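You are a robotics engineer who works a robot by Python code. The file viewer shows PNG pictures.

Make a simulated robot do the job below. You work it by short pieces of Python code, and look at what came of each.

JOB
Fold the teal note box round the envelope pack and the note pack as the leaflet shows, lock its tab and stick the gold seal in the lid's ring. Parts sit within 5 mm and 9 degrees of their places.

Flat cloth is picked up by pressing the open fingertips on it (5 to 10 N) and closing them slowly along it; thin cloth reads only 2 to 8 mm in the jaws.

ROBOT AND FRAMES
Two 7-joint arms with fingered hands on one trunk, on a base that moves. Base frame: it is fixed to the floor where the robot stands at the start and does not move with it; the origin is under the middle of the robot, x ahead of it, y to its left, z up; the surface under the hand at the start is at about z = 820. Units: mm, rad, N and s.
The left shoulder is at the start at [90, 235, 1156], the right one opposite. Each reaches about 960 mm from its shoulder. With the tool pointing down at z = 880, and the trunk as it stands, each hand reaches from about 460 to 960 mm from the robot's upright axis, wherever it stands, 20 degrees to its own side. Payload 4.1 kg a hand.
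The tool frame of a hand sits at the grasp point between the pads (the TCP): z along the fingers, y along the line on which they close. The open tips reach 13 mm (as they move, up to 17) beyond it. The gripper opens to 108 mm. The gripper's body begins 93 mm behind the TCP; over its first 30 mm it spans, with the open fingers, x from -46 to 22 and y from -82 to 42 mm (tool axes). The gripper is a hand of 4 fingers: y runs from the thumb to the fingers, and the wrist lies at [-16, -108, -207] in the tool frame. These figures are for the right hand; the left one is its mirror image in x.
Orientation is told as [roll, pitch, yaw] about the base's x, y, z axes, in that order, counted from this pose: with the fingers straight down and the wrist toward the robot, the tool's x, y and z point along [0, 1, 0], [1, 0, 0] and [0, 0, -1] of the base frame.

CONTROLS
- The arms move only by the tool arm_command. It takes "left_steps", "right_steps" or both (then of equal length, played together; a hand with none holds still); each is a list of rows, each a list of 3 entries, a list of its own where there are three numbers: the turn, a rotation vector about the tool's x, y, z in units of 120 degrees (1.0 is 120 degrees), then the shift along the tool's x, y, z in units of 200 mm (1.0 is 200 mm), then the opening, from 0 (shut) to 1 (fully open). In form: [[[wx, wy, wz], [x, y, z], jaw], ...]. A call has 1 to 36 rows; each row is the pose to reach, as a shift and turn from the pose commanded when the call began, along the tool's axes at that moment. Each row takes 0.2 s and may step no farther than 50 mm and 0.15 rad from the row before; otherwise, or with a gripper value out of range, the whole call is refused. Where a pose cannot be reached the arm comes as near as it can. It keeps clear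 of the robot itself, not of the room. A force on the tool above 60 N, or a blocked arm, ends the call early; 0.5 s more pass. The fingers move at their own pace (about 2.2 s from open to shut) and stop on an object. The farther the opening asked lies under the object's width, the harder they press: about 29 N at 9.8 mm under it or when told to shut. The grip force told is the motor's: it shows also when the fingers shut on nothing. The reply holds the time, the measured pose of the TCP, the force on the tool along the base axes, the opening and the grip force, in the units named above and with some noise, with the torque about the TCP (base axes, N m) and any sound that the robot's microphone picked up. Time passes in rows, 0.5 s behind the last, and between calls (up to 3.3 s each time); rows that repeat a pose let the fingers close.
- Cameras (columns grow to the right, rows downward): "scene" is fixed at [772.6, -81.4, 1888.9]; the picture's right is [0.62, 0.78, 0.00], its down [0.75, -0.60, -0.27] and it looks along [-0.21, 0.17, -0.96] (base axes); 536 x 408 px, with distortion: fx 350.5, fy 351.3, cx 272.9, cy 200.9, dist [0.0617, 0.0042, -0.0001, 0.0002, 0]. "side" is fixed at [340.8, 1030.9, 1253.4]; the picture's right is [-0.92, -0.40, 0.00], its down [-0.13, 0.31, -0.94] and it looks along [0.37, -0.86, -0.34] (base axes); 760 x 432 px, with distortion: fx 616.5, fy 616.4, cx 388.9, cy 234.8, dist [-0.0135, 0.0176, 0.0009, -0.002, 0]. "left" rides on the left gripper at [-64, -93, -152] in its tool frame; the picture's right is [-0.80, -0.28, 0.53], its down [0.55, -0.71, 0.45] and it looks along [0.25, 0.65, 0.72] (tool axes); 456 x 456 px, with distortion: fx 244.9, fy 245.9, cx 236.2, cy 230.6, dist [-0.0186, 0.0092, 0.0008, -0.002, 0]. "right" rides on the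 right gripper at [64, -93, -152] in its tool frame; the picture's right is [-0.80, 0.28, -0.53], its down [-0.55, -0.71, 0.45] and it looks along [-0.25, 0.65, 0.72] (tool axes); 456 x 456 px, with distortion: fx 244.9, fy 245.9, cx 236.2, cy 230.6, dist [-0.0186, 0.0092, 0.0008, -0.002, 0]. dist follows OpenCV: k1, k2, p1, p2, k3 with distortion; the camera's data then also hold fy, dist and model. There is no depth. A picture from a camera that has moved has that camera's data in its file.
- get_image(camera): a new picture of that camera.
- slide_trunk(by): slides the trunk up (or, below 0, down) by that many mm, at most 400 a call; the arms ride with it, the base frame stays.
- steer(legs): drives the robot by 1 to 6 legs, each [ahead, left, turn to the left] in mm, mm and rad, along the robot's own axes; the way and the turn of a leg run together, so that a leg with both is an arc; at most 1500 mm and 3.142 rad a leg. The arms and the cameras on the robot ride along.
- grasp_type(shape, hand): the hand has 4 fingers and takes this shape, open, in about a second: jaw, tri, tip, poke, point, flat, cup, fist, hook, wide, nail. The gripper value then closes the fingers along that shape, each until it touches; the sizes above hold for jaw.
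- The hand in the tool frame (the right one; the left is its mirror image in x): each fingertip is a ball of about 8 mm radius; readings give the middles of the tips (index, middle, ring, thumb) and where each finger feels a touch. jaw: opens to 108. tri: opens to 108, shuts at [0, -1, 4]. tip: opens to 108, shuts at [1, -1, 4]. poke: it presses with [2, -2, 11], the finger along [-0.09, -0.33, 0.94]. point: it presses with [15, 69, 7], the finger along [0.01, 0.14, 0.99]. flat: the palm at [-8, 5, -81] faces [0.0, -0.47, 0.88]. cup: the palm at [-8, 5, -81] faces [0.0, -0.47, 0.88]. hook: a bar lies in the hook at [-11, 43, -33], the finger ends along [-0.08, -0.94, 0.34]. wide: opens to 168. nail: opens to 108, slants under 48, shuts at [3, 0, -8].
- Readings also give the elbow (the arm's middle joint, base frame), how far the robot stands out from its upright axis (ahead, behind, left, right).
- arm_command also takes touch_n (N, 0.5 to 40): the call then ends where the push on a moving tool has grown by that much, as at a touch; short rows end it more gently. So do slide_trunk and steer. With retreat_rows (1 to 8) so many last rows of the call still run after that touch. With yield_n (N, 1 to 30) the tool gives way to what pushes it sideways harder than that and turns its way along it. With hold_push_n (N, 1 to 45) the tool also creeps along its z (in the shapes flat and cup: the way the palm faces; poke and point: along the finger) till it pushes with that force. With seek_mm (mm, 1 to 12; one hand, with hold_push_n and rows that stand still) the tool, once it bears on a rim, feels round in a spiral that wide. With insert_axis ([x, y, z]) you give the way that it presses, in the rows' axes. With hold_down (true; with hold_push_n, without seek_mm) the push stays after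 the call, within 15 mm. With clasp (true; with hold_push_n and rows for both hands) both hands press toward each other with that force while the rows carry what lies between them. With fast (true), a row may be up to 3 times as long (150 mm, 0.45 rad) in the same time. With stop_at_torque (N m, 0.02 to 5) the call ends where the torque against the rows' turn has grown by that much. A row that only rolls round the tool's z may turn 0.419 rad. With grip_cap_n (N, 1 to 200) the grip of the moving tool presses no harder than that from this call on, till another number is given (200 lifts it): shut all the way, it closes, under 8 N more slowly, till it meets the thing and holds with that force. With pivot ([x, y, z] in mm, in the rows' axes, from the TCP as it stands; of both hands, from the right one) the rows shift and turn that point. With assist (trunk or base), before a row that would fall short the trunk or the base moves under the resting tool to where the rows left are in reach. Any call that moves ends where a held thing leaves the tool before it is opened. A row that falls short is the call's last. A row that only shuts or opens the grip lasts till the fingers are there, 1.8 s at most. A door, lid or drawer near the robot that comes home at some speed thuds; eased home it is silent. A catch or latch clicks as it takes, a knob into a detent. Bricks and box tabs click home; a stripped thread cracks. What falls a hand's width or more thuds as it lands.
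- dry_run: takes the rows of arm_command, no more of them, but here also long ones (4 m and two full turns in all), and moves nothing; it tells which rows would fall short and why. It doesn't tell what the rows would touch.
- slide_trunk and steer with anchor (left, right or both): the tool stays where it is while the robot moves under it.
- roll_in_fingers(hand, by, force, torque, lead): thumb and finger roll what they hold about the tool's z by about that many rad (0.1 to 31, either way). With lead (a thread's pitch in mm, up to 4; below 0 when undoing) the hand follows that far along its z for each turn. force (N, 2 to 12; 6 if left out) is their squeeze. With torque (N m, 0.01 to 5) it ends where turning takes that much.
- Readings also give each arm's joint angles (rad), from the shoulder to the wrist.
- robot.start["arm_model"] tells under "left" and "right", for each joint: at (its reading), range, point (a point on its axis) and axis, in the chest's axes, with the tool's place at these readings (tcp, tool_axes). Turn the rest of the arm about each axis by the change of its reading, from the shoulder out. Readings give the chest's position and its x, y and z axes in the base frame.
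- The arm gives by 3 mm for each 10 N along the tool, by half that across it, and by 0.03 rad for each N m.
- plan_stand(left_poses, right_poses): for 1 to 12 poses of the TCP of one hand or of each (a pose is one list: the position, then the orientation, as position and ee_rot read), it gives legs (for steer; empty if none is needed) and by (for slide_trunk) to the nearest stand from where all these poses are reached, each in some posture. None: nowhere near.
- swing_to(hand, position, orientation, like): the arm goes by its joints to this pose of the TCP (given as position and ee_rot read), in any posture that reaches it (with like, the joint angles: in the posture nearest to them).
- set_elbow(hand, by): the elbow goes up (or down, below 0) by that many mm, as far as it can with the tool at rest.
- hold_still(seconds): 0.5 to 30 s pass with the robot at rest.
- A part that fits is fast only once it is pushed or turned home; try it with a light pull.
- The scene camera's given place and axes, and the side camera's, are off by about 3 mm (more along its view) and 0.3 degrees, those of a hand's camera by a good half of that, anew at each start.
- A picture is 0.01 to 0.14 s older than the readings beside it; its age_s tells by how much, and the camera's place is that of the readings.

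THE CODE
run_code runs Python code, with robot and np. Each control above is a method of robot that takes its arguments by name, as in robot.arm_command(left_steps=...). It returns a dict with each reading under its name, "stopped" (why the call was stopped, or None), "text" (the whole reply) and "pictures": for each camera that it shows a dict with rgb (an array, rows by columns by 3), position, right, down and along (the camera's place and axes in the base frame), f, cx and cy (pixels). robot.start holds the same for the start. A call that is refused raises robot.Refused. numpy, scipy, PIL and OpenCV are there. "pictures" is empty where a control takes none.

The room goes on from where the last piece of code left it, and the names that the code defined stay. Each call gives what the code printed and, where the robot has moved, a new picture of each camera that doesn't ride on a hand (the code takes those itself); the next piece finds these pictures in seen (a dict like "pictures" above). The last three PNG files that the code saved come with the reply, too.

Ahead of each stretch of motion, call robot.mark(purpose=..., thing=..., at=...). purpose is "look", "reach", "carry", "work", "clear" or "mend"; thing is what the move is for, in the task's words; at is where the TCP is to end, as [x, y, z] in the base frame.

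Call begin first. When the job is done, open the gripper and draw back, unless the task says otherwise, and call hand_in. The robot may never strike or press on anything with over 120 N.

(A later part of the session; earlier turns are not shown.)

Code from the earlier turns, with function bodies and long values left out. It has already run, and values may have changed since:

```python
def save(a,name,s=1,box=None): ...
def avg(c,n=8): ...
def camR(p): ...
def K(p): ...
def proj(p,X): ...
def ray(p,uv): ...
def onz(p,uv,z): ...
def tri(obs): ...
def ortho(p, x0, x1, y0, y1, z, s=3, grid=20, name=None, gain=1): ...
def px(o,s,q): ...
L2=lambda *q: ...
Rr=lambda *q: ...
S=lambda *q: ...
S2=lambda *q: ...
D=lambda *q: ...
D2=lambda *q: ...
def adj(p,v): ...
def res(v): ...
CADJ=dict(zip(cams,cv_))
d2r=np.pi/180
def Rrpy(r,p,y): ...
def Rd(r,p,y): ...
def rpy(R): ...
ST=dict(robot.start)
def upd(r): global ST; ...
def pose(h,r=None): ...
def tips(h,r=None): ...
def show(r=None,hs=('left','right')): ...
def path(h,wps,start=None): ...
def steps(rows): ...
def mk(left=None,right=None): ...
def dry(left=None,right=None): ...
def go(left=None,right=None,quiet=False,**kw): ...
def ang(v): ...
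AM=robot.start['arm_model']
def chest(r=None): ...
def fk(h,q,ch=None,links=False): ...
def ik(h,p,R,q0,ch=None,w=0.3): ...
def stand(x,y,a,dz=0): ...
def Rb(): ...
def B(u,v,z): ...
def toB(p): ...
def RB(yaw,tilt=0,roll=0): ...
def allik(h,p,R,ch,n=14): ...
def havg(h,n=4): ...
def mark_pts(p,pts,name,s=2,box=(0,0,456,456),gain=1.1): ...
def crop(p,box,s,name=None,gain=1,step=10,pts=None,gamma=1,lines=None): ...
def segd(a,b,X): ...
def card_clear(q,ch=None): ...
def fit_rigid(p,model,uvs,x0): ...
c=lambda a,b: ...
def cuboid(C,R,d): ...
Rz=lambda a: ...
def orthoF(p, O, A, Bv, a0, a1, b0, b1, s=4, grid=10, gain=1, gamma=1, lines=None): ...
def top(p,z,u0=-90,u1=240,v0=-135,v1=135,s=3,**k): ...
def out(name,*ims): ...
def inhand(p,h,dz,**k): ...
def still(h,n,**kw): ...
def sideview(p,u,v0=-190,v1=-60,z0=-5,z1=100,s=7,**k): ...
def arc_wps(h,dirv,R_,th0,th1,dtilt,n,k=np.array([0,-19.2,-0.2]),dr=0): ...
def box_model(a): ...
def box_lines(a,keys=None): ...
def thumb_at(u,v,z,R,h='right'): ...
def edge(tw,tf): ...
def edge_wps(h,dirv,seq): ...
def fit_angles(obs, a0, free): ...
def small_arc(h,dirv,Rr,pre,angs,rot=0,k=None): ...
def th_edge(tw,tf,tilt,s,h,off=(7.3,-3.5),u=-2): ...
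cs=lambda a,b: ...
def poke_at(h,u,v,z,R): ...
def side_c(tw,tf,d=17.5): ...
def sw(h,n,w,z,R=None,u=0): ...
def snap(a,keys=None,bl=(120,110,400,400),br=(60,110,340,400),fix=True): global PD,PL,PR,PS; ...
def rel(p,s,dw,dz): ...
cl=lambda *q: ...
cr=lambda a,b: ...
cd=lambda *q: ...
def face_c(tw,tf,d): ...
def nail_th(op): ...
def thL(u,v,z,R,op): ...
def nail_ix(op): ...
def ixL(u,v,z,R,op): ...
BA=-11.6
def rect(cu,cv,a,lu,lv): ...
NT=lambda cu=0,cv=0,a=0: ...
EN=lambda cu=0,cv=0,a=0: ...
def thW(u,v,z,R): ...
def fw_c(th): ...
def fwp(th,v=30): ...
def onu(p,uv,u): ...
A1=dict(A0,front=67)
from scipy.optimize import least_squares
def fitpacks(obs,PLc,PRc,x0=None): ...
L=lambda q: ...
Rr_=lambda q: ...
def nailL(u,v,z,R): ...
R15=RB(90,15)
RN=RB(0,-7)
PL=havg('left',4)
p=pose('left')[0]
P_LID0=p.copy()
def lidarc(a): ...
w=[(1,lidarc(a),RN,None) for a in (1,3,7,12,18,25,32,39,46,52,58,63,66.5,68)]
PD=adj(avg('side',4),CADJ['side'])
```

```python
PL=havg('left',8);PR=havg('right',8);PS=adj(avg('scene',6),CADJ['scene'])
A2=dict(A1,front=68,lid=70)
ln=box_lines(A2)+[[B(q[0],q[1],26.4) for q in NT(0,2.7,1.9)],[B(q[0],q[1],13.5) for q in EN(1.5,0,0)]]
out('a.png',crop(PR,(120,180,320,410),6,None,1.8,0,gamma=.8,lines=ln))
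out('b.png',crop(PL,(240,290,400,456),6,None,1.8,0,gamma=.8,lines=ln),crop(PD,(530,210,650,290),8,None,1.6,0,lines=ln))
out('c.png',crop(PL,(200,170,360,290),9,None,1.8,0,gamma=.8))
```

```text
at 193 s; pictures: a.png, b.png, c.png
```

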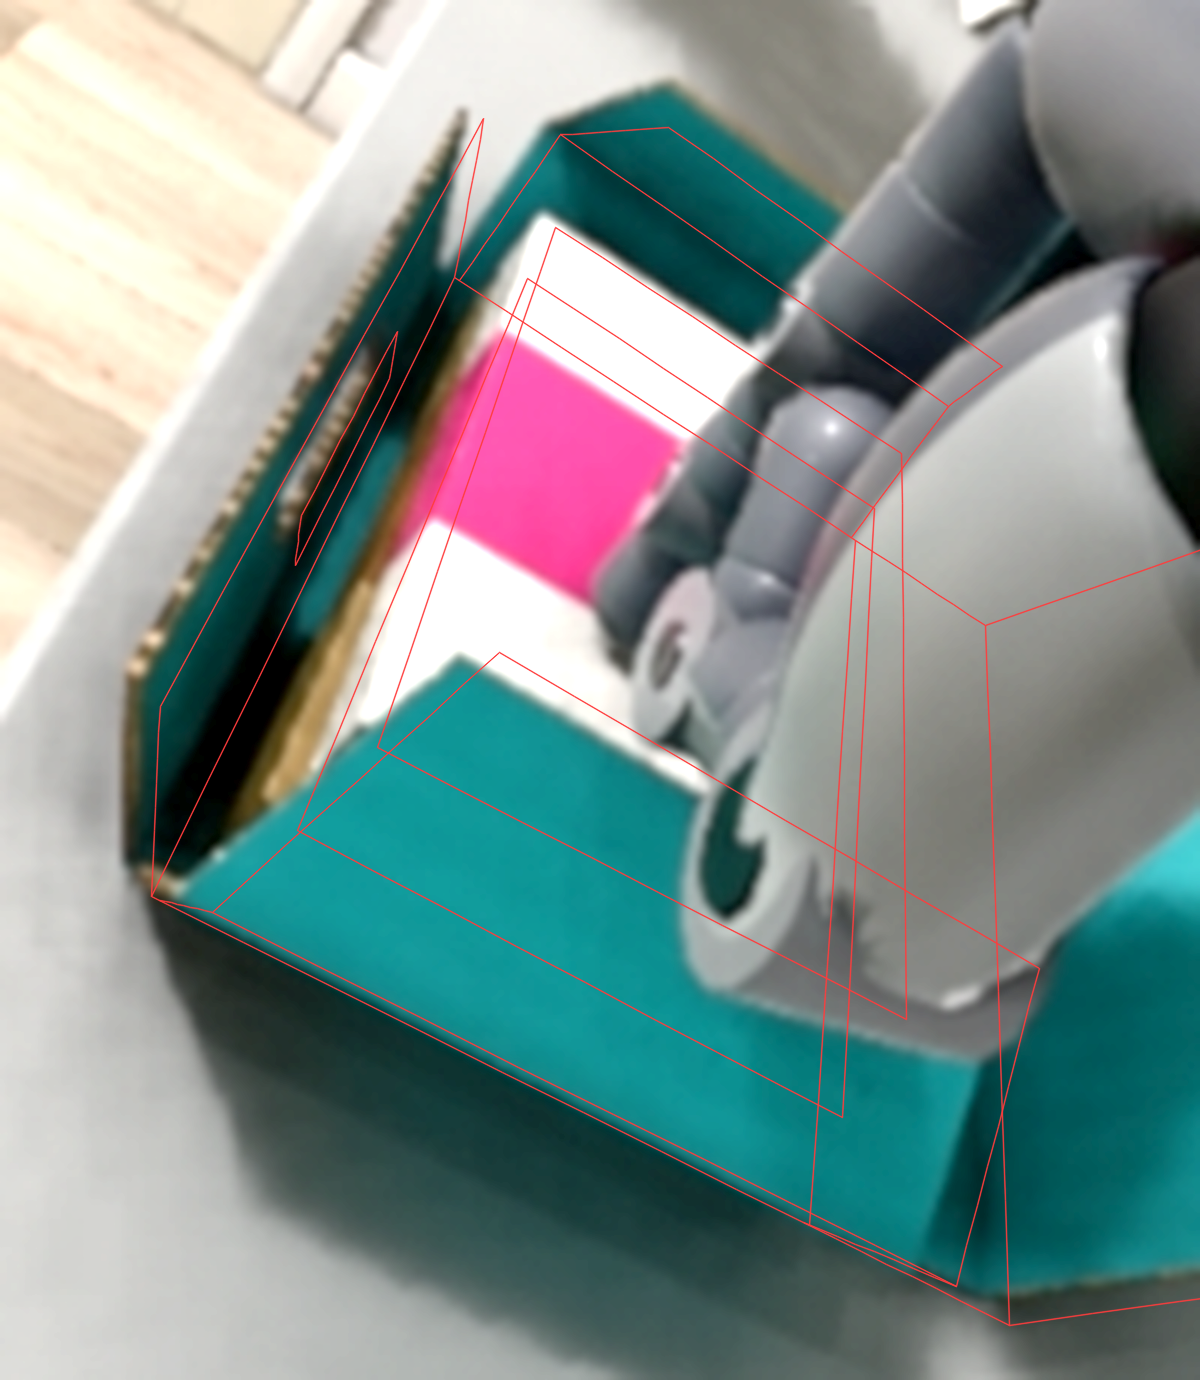

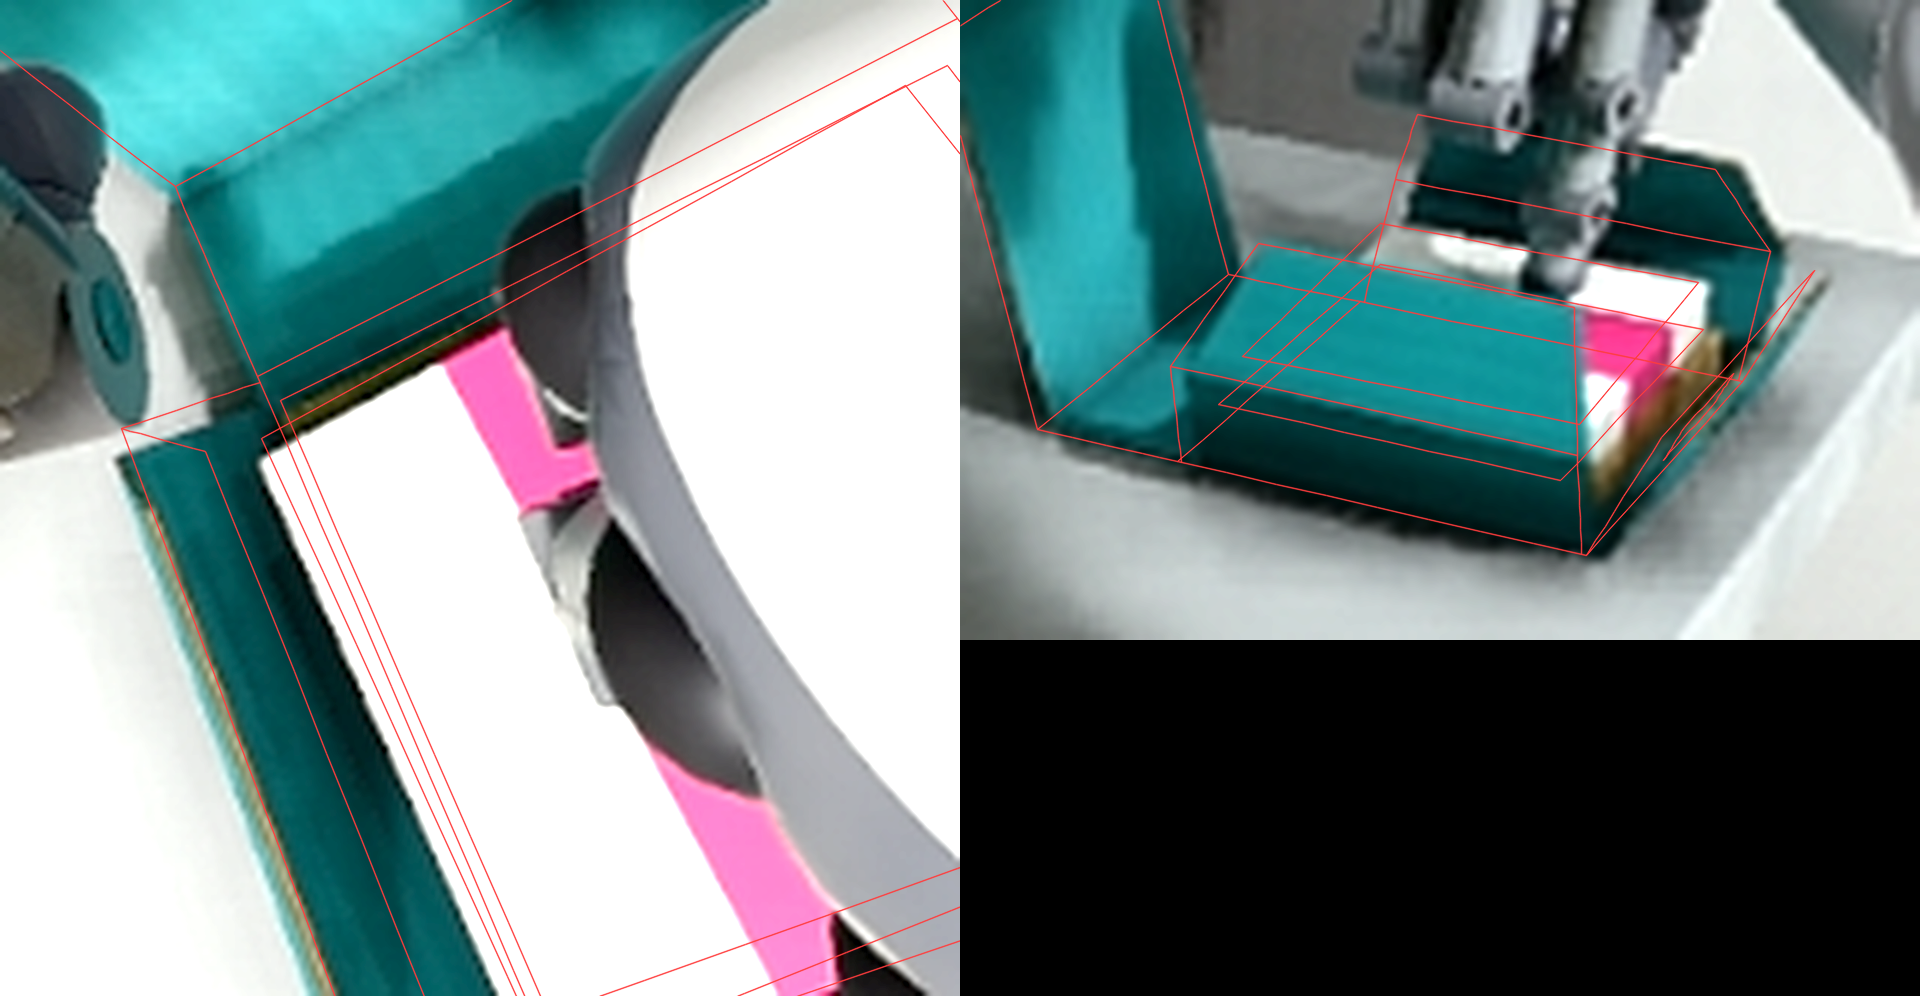

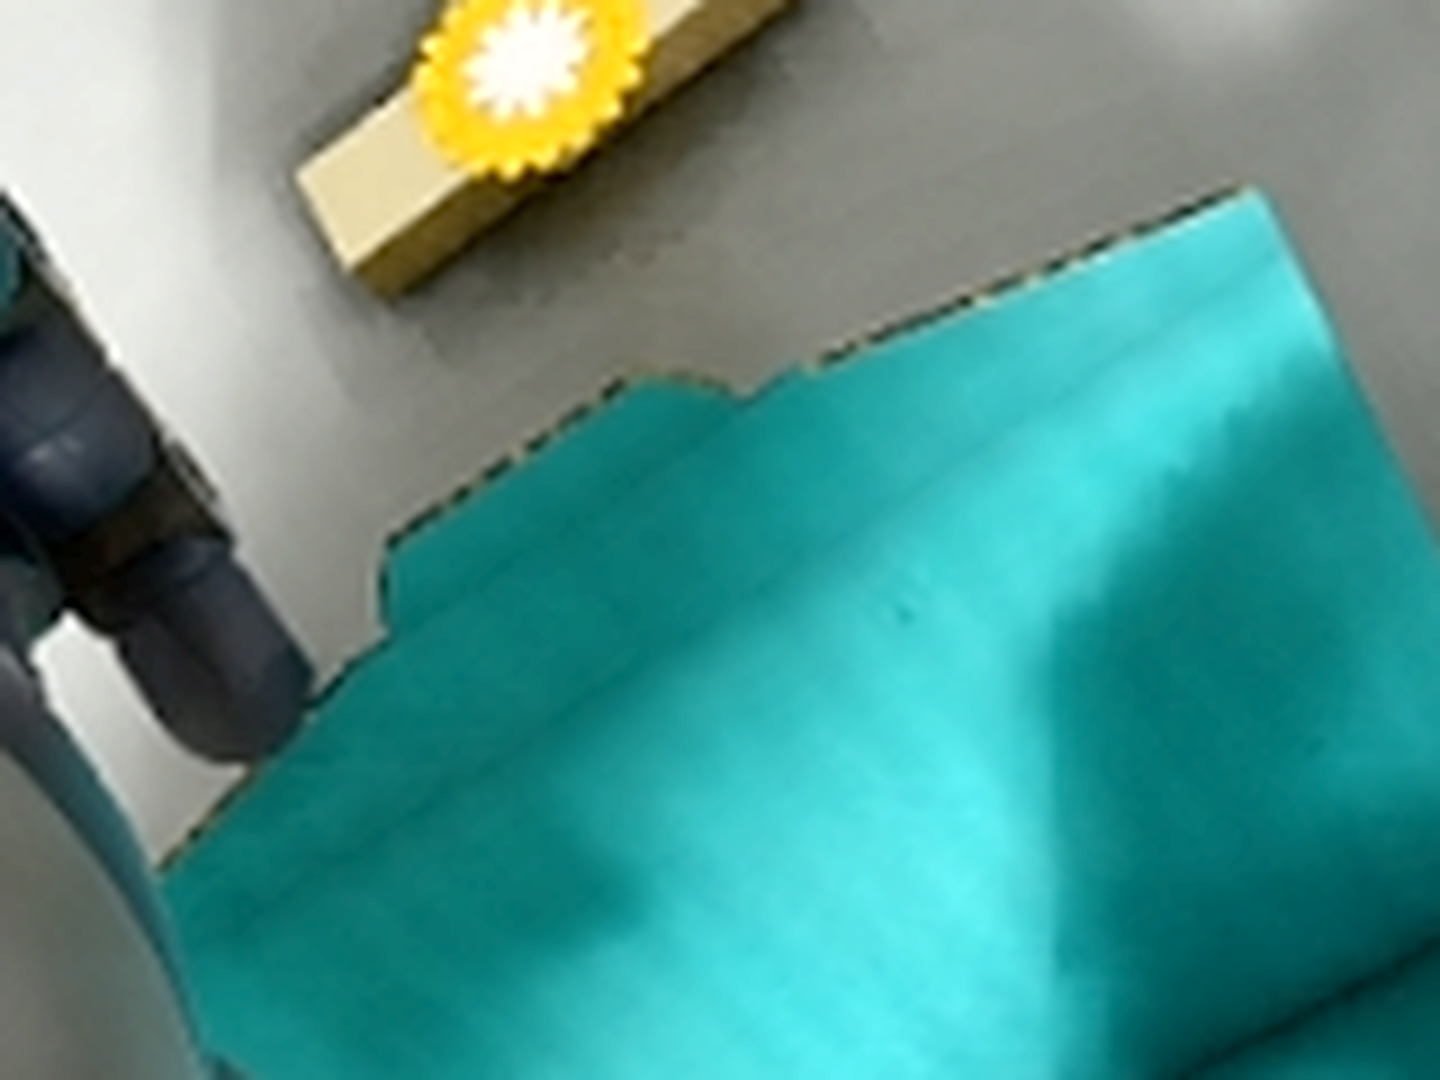

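```python
def rot2(cu,cv,a):
    c,s=np.cos(a*d2r),np.sin(a*d2r); return lambda X,Y,Z: np.array([cu+c*X-s*Y,cv+s*X+c*Y,Z])
def fit2(obs,cams,x0,prior,names,camsd=(1.5,.25)):
    ks=list(cams); n=6*len(ks)
    def res(x,sep=False):
        m=dict(zip(names,x[n:])); G=rot2(m['bu'],m['bv'],m['ba'])
        cc={k:adj(cams[k],np.r_[x[6*i:6*i+3],x[6*i+3:6*i+6]*d2r]) for i,k in enumerate(ks)}
        r=[]
        for c,uv,f in obs:
            q=np.asarray(f(m),float)
            if q.ndim==1: r+=list(proj(cc[c],B(*G(*q)))-uv)
            else:
                a,b=[proj(cc[c],B(*G(*t))) for t in q]; d=(b-a)/np.linalg.norm(b-a); r+=[float(d[0]*(uv-a)[1]-d[1]*(uv-a)[0]),0]
        if sep: return np.round(np.reshape(r,(-1,2)),1)
        pr=[x[6*i:6*i+6]/np.r_[[camsd[0]]*3,[camsd[1]]*3]*(3 if k in 'SD' else 1) for i,k in enumerate(ks)]
        return np.r_[np.array(r)/.6,np.ravel(pr),(x[n:]-x0)/prior]
    s=least_squares(res,np.r_[np.zeros(n),x0],loss='soft_l1'); C=np.linalg.inv(s.jac.T@s.jac)
    print('cams',np.round(s.x[:n],1)); print({k:(round(float(v),1),round(float(e),1)) for k,v,e in zip(names,s.x[n:],np.sqrt(np.diag(C))[n:])}); print(res(s.x,True).tolist()); return dict(zip(names,s.x[n:]))
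bm=lambda k,i:(lambda m: box_model(m)[k][i])
Nn=lambda X,Y,Z=26.4:(lambda m: rot2(m['nu'],m['nv'],m['na'])(X,Y,Z))
Ee=lambda X,Y,Z=13.5:(lambda m: rot2(m['eu'],m['ev'],m['ea'])(X,Y,Z))
ln2=lambda f,g:(lambda m:[f(m),g(m)])
Rr_=lambda q:px((120,180),6,q); L=lambda q:px((240,290),6,q); L2=lambda q:px((200,170),9,q); Dd=lambda q:px((530,210),8,(q[0]-960,q[1]))
obs=[('R',Rr_((464,108)),bm('front',1)),('R',Rr_((132,668)),bm('front',2)),('R',Rr_((138,868)),bm('front',3)),('R',Rr_((548,122)),bm('wL',2)),('R',Rr_((670,82)),bm('fL',2)),('R',Rr_((460,655)),bm('fR',2)),('R',Rr_((180,890)),bm('wR',2)),('R',Rr_((915,1262)),bm('wR',1)),('R',Rr_((985,1295)),bm('back',2)),
('R',Rr_((543,212)),Nn(-37.25,52.3)),('R',Rr_((498,328)),Nn(-37.25,20.9)),('R',Rr_((435,518)),Nn(-37.25,-20.9)),('R',Rr_((362,722)),Nn(-37.25,-52.3)),('R',Rr_((750,343)),ln2(Nn(-37.25,52.3),Nn(37.25,52.3))),('R',Rr_((590,603)),ln2(Nn(-37.25,-20.9),Nn(37.25,-20.9))),('R',Rr_((265,805)),Ee(-38.5,-55.5)),
('L',L((170,200)),bm('back',1)),('L',L((115,458)),bm('wL',1)),('L',L((260,458)),Nn(37.25,52.3)),('L',L((443,363)),Nn(37.25,20.9)),('L',L((495,1000)),ln2(Nn(-37.25,52.3),Nn(37.25,52.3))),('L',L((780,1000)),ln2(Nn(-37.25,20.9),Nn(37.25,20.9))),('L',L((282,418)),Ee(38.5,55.5)),('L',L((495,318)),ln2(Ee(38.5,55.5),Ee(38.5,-55.5))),('L',L((308,1000)),ln2(bm('wL',1),bm('wL',2))),
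('L',L2((1253,185)),bm('tuck',6)),('L',L2((1290,250)),bm('lid',2)),('L',L2((390,630)),lambda m:box_model(m)['tuck'][2]+[0,1.2,0]),('L',L2((745,398)),lambda m:box_model(m)['tuck'][5]-[0,1.2,0]),('L',L2((388,542)),bm('tuck',3)),('L',L2((632,372)),bm('tuck',4)),
('D',Dd((1598,560)),bm('front',0)),('D',Dd((1828,275)),bm('front',2)),('D',Dd((1185,372)),bm('wL',1)),('D',Dd((1045,432)),bm('back',1)),('D',Dd((1785,250)),bm('wR',2))]
names=['bu','bv','ba','nu','nv','na','eu','ev','ea','front','wL','fL','wR','fR','back','lid','tuck']
m=fit2(obs,{'L':PL,'R':PR,'D':PD},np.array([-3,0,0,0,2.7,2,1.5,0,0,68,63,66,63,66,2,68,5.]),np.array([9,9,5,9,9,9,5,3,3,3,4,5,4,5,5,10,15.]),names)
```

```text
cams [ 0.2  0.9 -0.9 -0.2  0.   0.2 -0.3 -1.3  2.  -0.1  0.2 -0.1  0.   0.  -0.   0.  -0.  -0. ]
{'bu': (-3.2, 1.1), 'bv': (1.5, 1.5), 'ba': (-0.3, 0.2), 'nu': (0.5, 0.3), 'nv': (2.9, 0.4), 'na': (2.2, 0.3), 'eu': (1.2, 0.5), 'ev': (-1.2, 0.6), 'ea': (-0.3, 0.4), 'front': (66.7, 0.7), 'wL': (59.5, 1.7), 'fL': (60.2, 2.0), 'wR': (59.9, 0.7), 'fR': (61.0, 2.4), 'back': (-0.1, 1.3), 'lid': (68.0, 1.4), 'tuck': (2.9, 2.5)}
[[0.4, -0.6], [-0.1, 0.4], [-0.7, -0.9], [-0.2, 0.0], [-0.2, 0.0], [1.2, -0.2], [-0.3, -0.0], [0.7, 0.5], [-0.1, -0.2], [-0.1, 0.4], [0.8, -0.4], [-0.4, 0.4], [-0.1, -0.3], [-0.8, 0.0], [-0.9, 0.0], [0.6, -0.2], [0.9, 0.3], [-0.3, -1.0], [-0.3, 0.3], [-0.6, -0.0], [-0.7, 0.0], [0.4, 0.0], [0.9, -0.0], [-0.2, 0.0], [0.4, 0.0], [0.1, -0.3], [-0.2, 0.2], [-0.1, 0.2], [-0.4, 0.2], [-0.6, 0.0], [0.8, -0.2], [-0.1, -0.3], [0.3, -0.1], [-1.0, 0.2], [0.3, -0.2], [0.0, 0.6]]
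at 193 s; pictures: none, as the robot has not moved
```

```python
obs2=obs+[('L',L((150,512)),bm('fL',1)),('L',L((328,1000)),ln2(bm('fL',1),bm('fL',2))),('R',Rr_((845,212)),ln2(bm('fL',1),bm('fL',2))),('R',Rr_((700,797)),ln2(bm('fR',1),bm('fR',2)))]
m=fit2(obs2,{'L':PL,'R':PR,'D':PD},np.array([-3,0,0,0,2.7,2,1.5,0,0,68,63,66,63,66,2,68,5.]),np.array([9,9,5,9,9,9,5,3,3,3,4,9,4,9,5,10,15.]),names)
print(np.round(box_model(m)['fL'],1),np.round(box_model(m)['fR'],1))
BC=B(m['bu'],m['bv'],0); BA+=m['ba']; print(BC,BA)
ln=box_lines(m)
out('a.png',crop(PD,(530,210,650,290),14,None,1.6,0,lines=ln))
out('b.png',crop(PS,(150,165,260,260),10,None,1.6,0,lines=ln))
```

```text
cams [ 0.6  0.8 -1.  -0.1  0.1  0.2 -0.5 -1.3  2.1 -0.   0.2 -0.1 -0.   0.  -0.   0.   0.  -0. ]
{'bu': (-3.4, 1.1), 'bv': (1.6, 1.4), 'ba': (-0.3, 0.2), 'nu': (0.7, 0.3), 'nv': (3.0, 0.4), 'na': (2.1, 0.3), 'eu': (1.5, 0.5), 'ev': (-1.2, 0.6), 'ea': (-0.4, 0.4), 'front': (66.9, 0.7), 'wL': (58.7, 1.6), 'fL': (59.9, 1.9), 'wR': (60.0, 0.7), 'fR': (59.6, 2.3), 'back': (0.2, 1.3), 'lid': (67.5, 1.4), 'tuck': (3.0, 2.4)}
[[0.3, -0.4], [-0.1, 0.4], [-0.9, -0.9], [-0.4, 0.2], [-0.2, -0.3], [1.0, 0.3], [-0.6, -0.1], [0.4, 0.4], [-0.3, -0.2], [0.1, 0.7], [0.9, -0.2], [-0.3, 0.5], [-0.1, -0.4], [-1.0, 0.0], [-1.0, 0.0], [0.7, -0.2], [1.0, 0.7], [-0.3, -0.3], [-0.2, 0.4], [-0.5, 0.2], [-0.7, 0.0], [0.5, 0.0], [1.0, -0.1], [-0.2, 0.0], [0.1, 0.0], [0.1, -0.3], [-0.2, 0.2], [-0.1, 0.2], [-0.5, 0.2], [-0.6, 0.0], [0.7, -0.2], [-0.1, -0.3], [0.3, -0.1], [-1.1, 0.4], [0.3, -0.3], [0.1, 0.6], [-0.2, -1.1], [0.3, 0.0], [-0.5, 0.0], [-0.6, 0.0]]
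[[ 45.   78.4  27.2]
 [ 35.   62.6  56. ]
 [-35.   62.6  56. ]
 [-45.   78.4  27.2]] [[ 45.  -77.8  27.6]
 [ 35.  -61.6  56.1]
 [-35.  -61.6  56.1]
 [-45.  -77.8  27.6]]
[411.32 -84.74 821.3 ] -11.936594912475138
at 193 s; pictures: a.png, b.png
```

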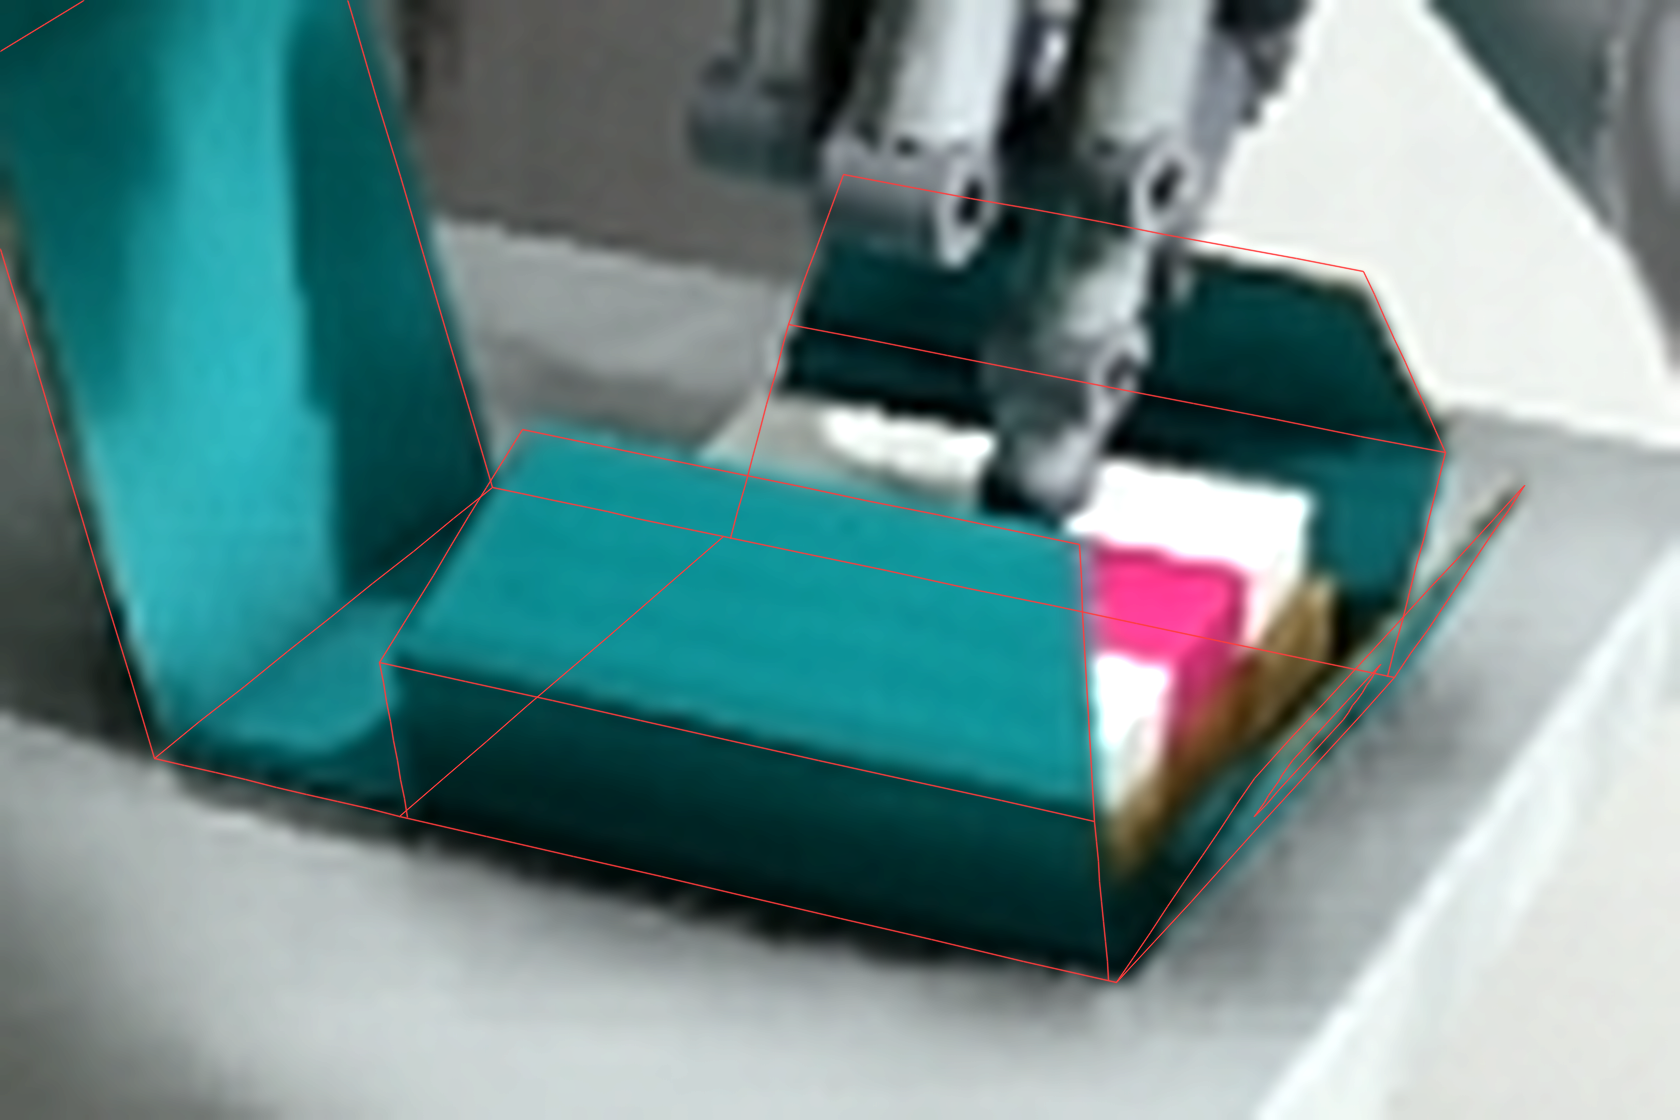

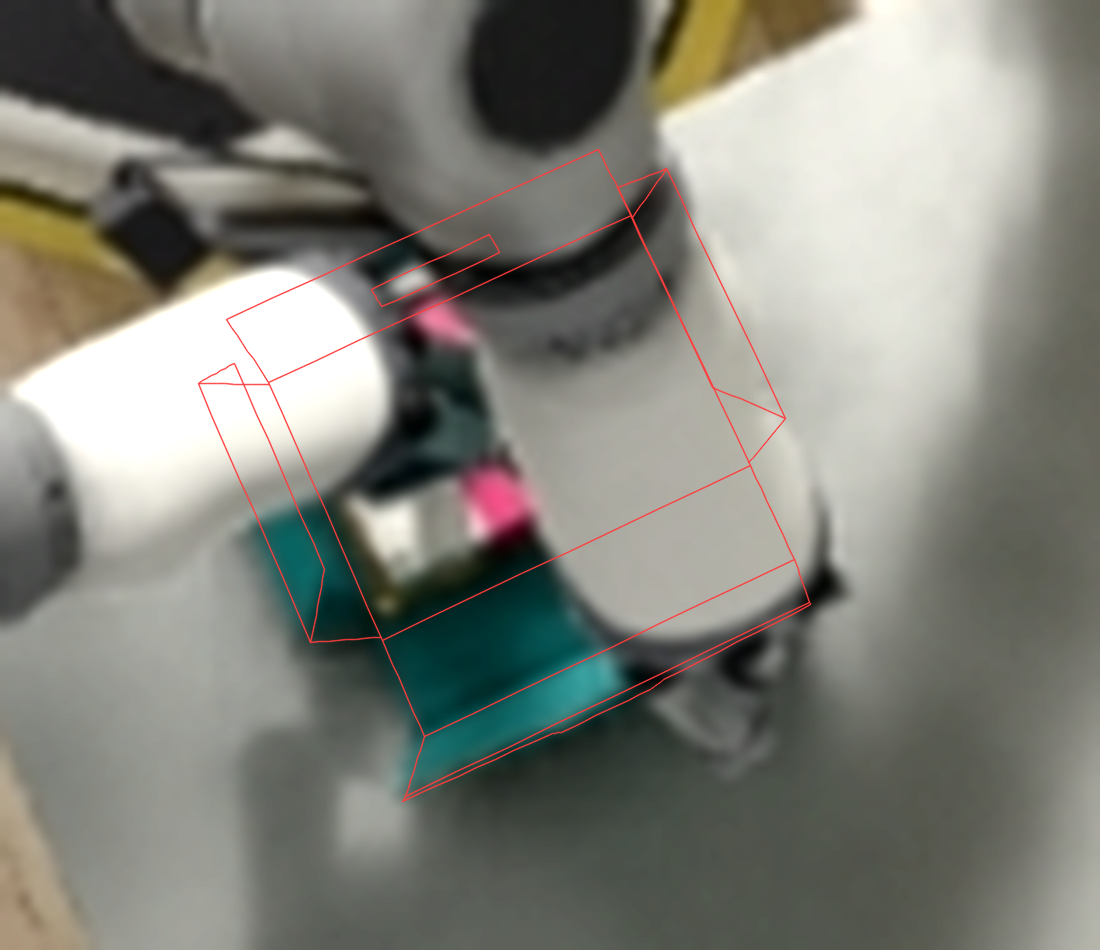

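```python
P3=lambda k,u,s:(lambda m: np.array([u*m['fu'],s*m[k+'v'],m[k+'z']]))
obs3=[o for o in obs if not any(np.allclose(o[1],q) for q in (Rr_((670,82)),Rr_((460,655))))]
obs3+=[('R',Rr_((670,82)),P3('l',-1,1)),('R',Rr_((460,655)),P3('r',-1,-1)),('L',L((150,512)),P3('l',1,1)),('L',L((328,1000)),ln2(P3('l',1,1),P3('l',-1,1))),('R',Rr_((845,212)),ln2(P3('l',1,1),P3('l',-1,1))),('R',Rr_((700,797)),ln2(P3('r',1,-1),P3('r',-1,-1))),
 ('D',px((530,210),14,(525,418)),P3('l',1,1)),('D',px((530,210),14,(1080,540)),P3('l',-1,1)),('D',px((530,210),14,(1362,285)),P3('r',-1,-1))]
n3=names+['fu','lv','lz','rv','rz']
m3=fit2(obs3,{'L':PL,'R':PR,'D':PD},np.array([0,0,0,0,2.7,2,1.5,0,0,68,63,66,63,66,2,68,5.,35,60,55,60,55]),np.array([9,9,5,9,9,9,5,3,3,3,4,9,4,9,5,10,15.,3,9,9,9,9]),n3)
out('a.png',crop(PL,(225,290,325,456),8,None,2.2,0,gamma=.8))
```

```text
cams [ 0.6  0.9 -1.2 -0.2  0.1  0.2 -0.7 -1.2  1.6  0.   0.1 -0.1  0.   0.  -0.1  0.   0.  -0. ]
{'bu': (-0.0, 1.1), 'bv': (-0.1, 1.5), 'ba': (0.0, 0.2), 'nu': (0.7, 0.3), 'nv': (2.8, 0.4), 'na': (2.1, 0.3), 'eu': (1.5, 0.5), 'ev': (-1.2, 0.6), 'ea': (-0.5, 0.4), 'front': (66.9, 0.7), 'wL': (59.9, 1.7), 'fL': (66.0, 9.0), 'wR': (60.3, 0.7), 'fR': (66.0, 9.0), 'back': (-0.1, 1.3), 'lid': (67.8, 1.4), 'tuck': (3.1, 2.4), 'fu': (34.7, 0.3), 'lv': (62.7, 0.7), 'lz': (55.6, 0.6), 'rv': (59.6, 0.9), 'rz': (53.3, 1.0)}
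[[0.3, -0.6], [-0.1, 0.4], [-0.9, -0.8], [-0.3, 0.0], [-0.2, -0.3], [0.9, 0.3], [-0.2, -0.0], [0.1, 0.6], [0.9, -0.3], [-0.3, 0.4], [-0.1, -0.3], [-1.0, 0.0], [-1.0, 0.0], [0.7, -0.2], [0.9, 0.7], [-0.2, -0.5], [-0.2, 0.4], [-0.4, 0.1], [-0.6, 0.0], [0.5, 0.0], [0.9, -0.1], [-0.2, 0.0], [0.3, 0.0], [0.2, -0.3], [-0.2, 0.2], [-0.1, 0.2], [-0.5, 0.2], [-0.6, 0.0], [0.7, -0.2], [0.1, -0.3], [0.5, -0.2], [-0.8, 0.0], [0.5, -0.2], [0.2, 0.5], [-0.2, -0.1], [0.2, 0.3], [-0.2, -0.7], [0.2, 0.0], [-0.4, 0.0], [-0.2, 0.0], [-0.0, 0.5], [-0.2, -0.1], [-0.5, 0.1]]
at 193 s; pictures: a.png
```

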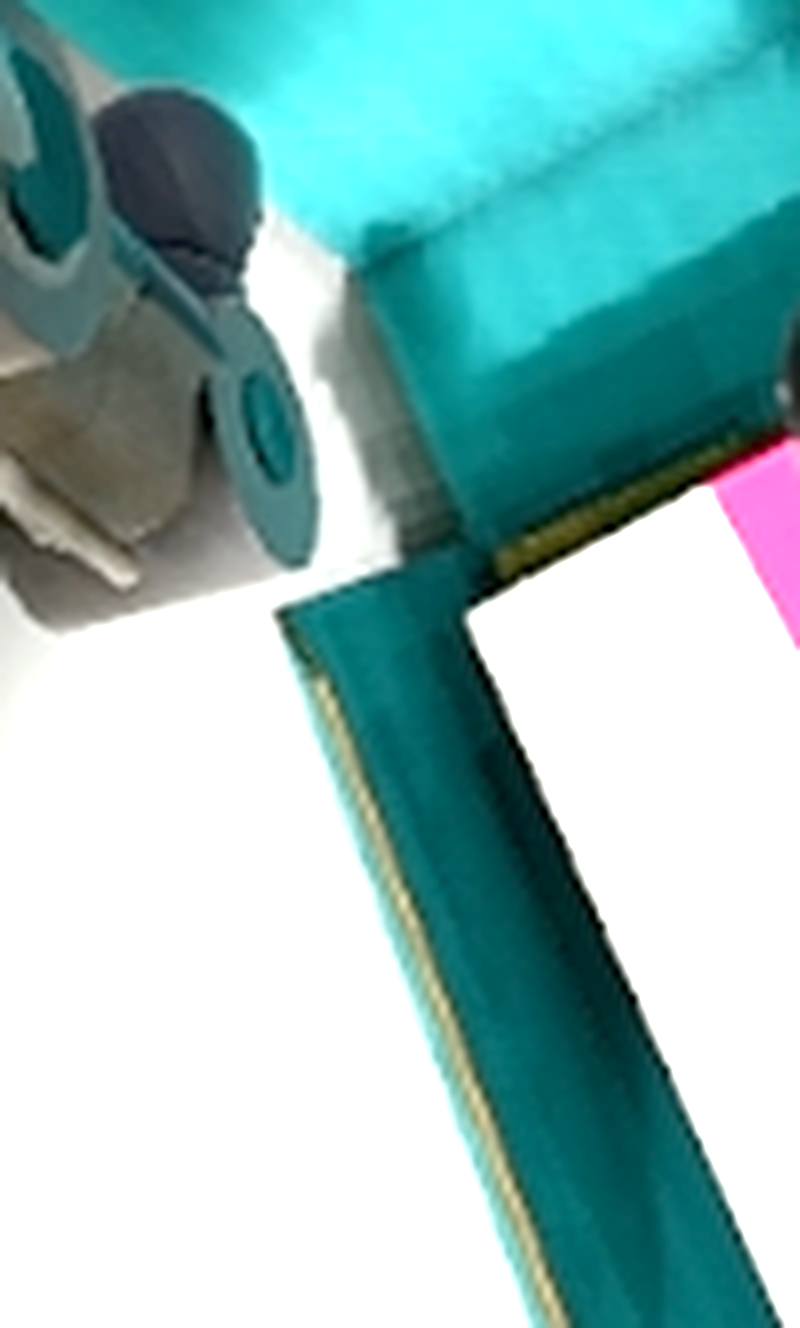

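```python
D2=lambda a:np.array([np.cos(a*d2r),0,np.sin(a*d2r)])
def lidpt(b,H,r,o=0): return np.array([46,0,-.35])+33.5*D2(b)+r*D2(H)+o*D2(H-90)
KC=np.array([0,25.9,-0.5]); p,R=pose('left'); c0=p+R@KC
def edgeL(b,H,t):
    Rt=RB(0.3,t); return c0+Rb()@(lidpt(b,H,110)-lidpt(0,67.8,110))-Rt@KC,Rt
wl=[(n,*edgeL(b,H,t),None) for n,b,H,t in [(4,2,71,-7),(3,7,79,-5),(3,13,89,-2),(3,20,100,1.5),(3,28,112,5),(4,35,122,8)]]
R48=RB(90,48); p=pose('right')[0]
wr=[(2,p+[0,0,12],R15,None),(3,poke_at('right',-8,-24,72,RB(90,20)),RB(90,20),None),(4,poke_at('right',5,-88,88,RB(90,36)),RB(90,36),None),(5,poke_at('right',62,-92,94,RB(90,46)),RB(90,46),None),(6,poke_at('right',58,-30,92,R48),R48,None)]
dry(wl,wr)
q=np.array(ST['left_joint angles'])
for w_ in wl: q,e=ik('left',w_[1],w_[2],q); print(np.round(q,2),round(e,1))
TH4=np.array([1.0,-29.7,-9.1])
def th4(u,v,z,R): return B(u,v,z)-R@TH4
for a in [(-25,76,56,10,35),(-55,52,18,10,35),(-72,5,45,0,35),(-58,5,18,0,35)]:
    R_=RB(a[3],a[4]); q,e=ik('left',th4(*a[:3],R_),R_,q); print(a,np.round(q,2),round(e,1))
q=np.array(ST['right_joint angles'])
for w_ in wr+[(0,poke_at('right',-20,-25,42,R48),R48)]: q,e=ik('right',w_[1],w_[2],q); print(np.round(q,2),round(e,1))
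print(np.round(AM['right']['range'],2))
```

```text
{'left_steps': (20, array([8.58, 0.02])), 'right_steps': (20, array([22.01,  0.08]))}
every row is in reach
left fingertips at the last pose, as now bent (base frame): [[433.0, -56.0, 938.0], [397.0, -39.0, 976.0], [395.0, -20.0, 984.0], [376.0, -43.0, 931.0]]
right fingertips at the last pose, as now bent (base frame): [[464.0, -123.0, 910.0], [465.0, -168.0, 943.0], [481.0, -180.0, 946.0], [452.0, -159.0, 939.0]]
[ 1.07  0.36 -0.76  1.61  0.61 -1.72  1.  ] 0.0
[ 1.04  0.38 -0.76  1.7   0.58 -1.76  1.03] 0.0
[ 1.01  0.39 -0.77  1.81  0.53 -1.79  1.07] 0.0
[ 0.96  0.41 -0.8   1.92  0.45 -1.81  1.11] 0.0
[ 0.91  0.42 -0.83  2.03  0.37 -1.83  1.16] 0.0
[ 0.87  0.43 -0.88  2.1   0.29 -1.84  1.19] 0.0
(-25, 76, 56, 10, 35) [ 0.72  0.54 -1.14  2.04 -0.38 -1.63  1.44] 0.0
(-55, 52, 18, 10, 35) [ 0.66  0.48 -1.23  2.01 -0.49 -1.66  1.48] 0.0
(-72, 5, 45, 0, 35) [ 0.72  0.45 -1.26  2.08 -0.44 -1.61  1.41] 0.0
(-58, 5, 18, 0, 35) [ 0.7   0.46 -1.27  2.   -0.46 -1.54  1.46] 0.0
[ 0.86  0.65 -0.7   1.77  1.57 -1.11 -0.57] 0.0
[ 0.84  0.67 -0.64  1.79  1.63 -1.1  -0.59] 0.0
[ 0.68  0.69 -0.37  1.69  1.92 -1.15 -0.9 ] 0.0
[ 0.75  0.57 -0.26  1.36  2.04 -1.27 -1.12] 0.0
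[ 0.76  0.48 -0.31  1.39  2.   -1.17 -1.1 ] 0.0
[ 0.55  0.51 -0.35  1.66  1.94 -1.07 -1.07] 0.0
[[-1.15  2.97]
 [-0.4   2.57]
 [-2.57  2.57]
 [ 0.03  2.51]
 [-2.86  2.86]
 [-2.01  2.01]
 [-3.    3.  ]]
at 193 s; pictures: scene, side
```

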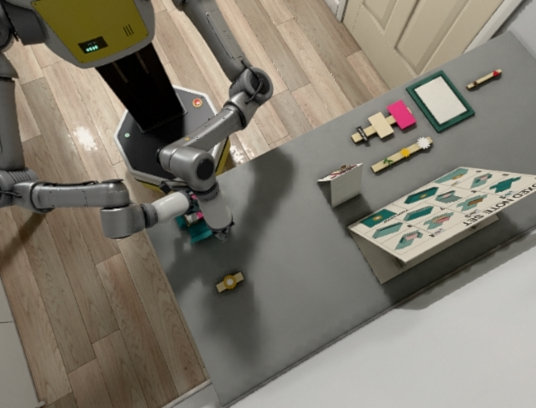

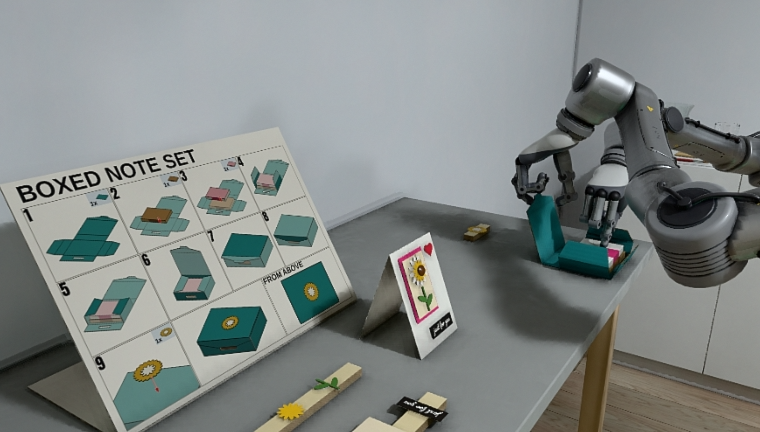

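```python
robot.mark(purpose='work',thing='fold the back wall up and the lid over',at=wl[-1][1].tolist())
go(left=wl,right=wr)
print([np.round(toB(t),1) for t in tips('left')]);print([np.round(toB(t),1) for t in tips('right')])
A3=dict(wL=59,fL=60,wR=61,fR=63,front=67,back=35,lid=87,tuck=3)
snap(A3,bl=(136,136,456,456),br=(60,136,380,456),fix=False)
PD=adj(avg('side',4),CADJ['side']); out('b.png',crop(PD,(490,150,680,300),7,None,1.6,10,lines=box_lines(A3)))
```

```text
t 197.0 stopped: None
left [405.8 -50.6 925.9] [  0.    -7.79 -11.69] F [0.9, 0.2, 0.2] T [0.02, 0.0, -0.04] open 43.2 grip 0.2 nail
   tips [[0.0, 28.4, -6.8], [10.0, -4.0, -51.2], [27.4, -8.4, -60.3], [1.2, -29.7, -9.1]] q [0.874, 0.435, -0.876, 2.114, 0.29, -1.848, 1.189] elb [238.9, 282.5, 939.1]
right [ 465.2 -127.   911.9] [ -0.17 -47.44  78.55] F [0.1, 0.2, -0.1] T [-0.06, -0.02, 0.01] open 0.1 grip 0.0 poke
   tips [[1.7, 1.3, 4.4], [-9.8, -3.7, -50.8], [-27.3, -6.7, -58.7], [6.1, -2.7, -44.4]] q [0.773, 0.508, -0.351, 1.398, 2.019, -1.143, -1.11] elb [96.2, -412.7, 934.8]
  > left joints allow a turn about the tool's z of: [4.538, -0.349]
  > right joints allow a turn about the tool's z of: [0.698, -2.094]
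[array([ 14.8,  32.4, 115.2]), array([-23.4,  42.2, 154.8]), array([-29.1,  59.6, 163.2]), array([-43.1,  33.3, 109.6])]
[array([ 59.7, -26.1,  88.6]), array([ 71.4, -70.1, 122.3]), array([ 89. , -77.8, 125.4]), array([ 55.5, -64.8, 118.6])]
at 197 s; pictures: scene, side, a.png, b.png
```

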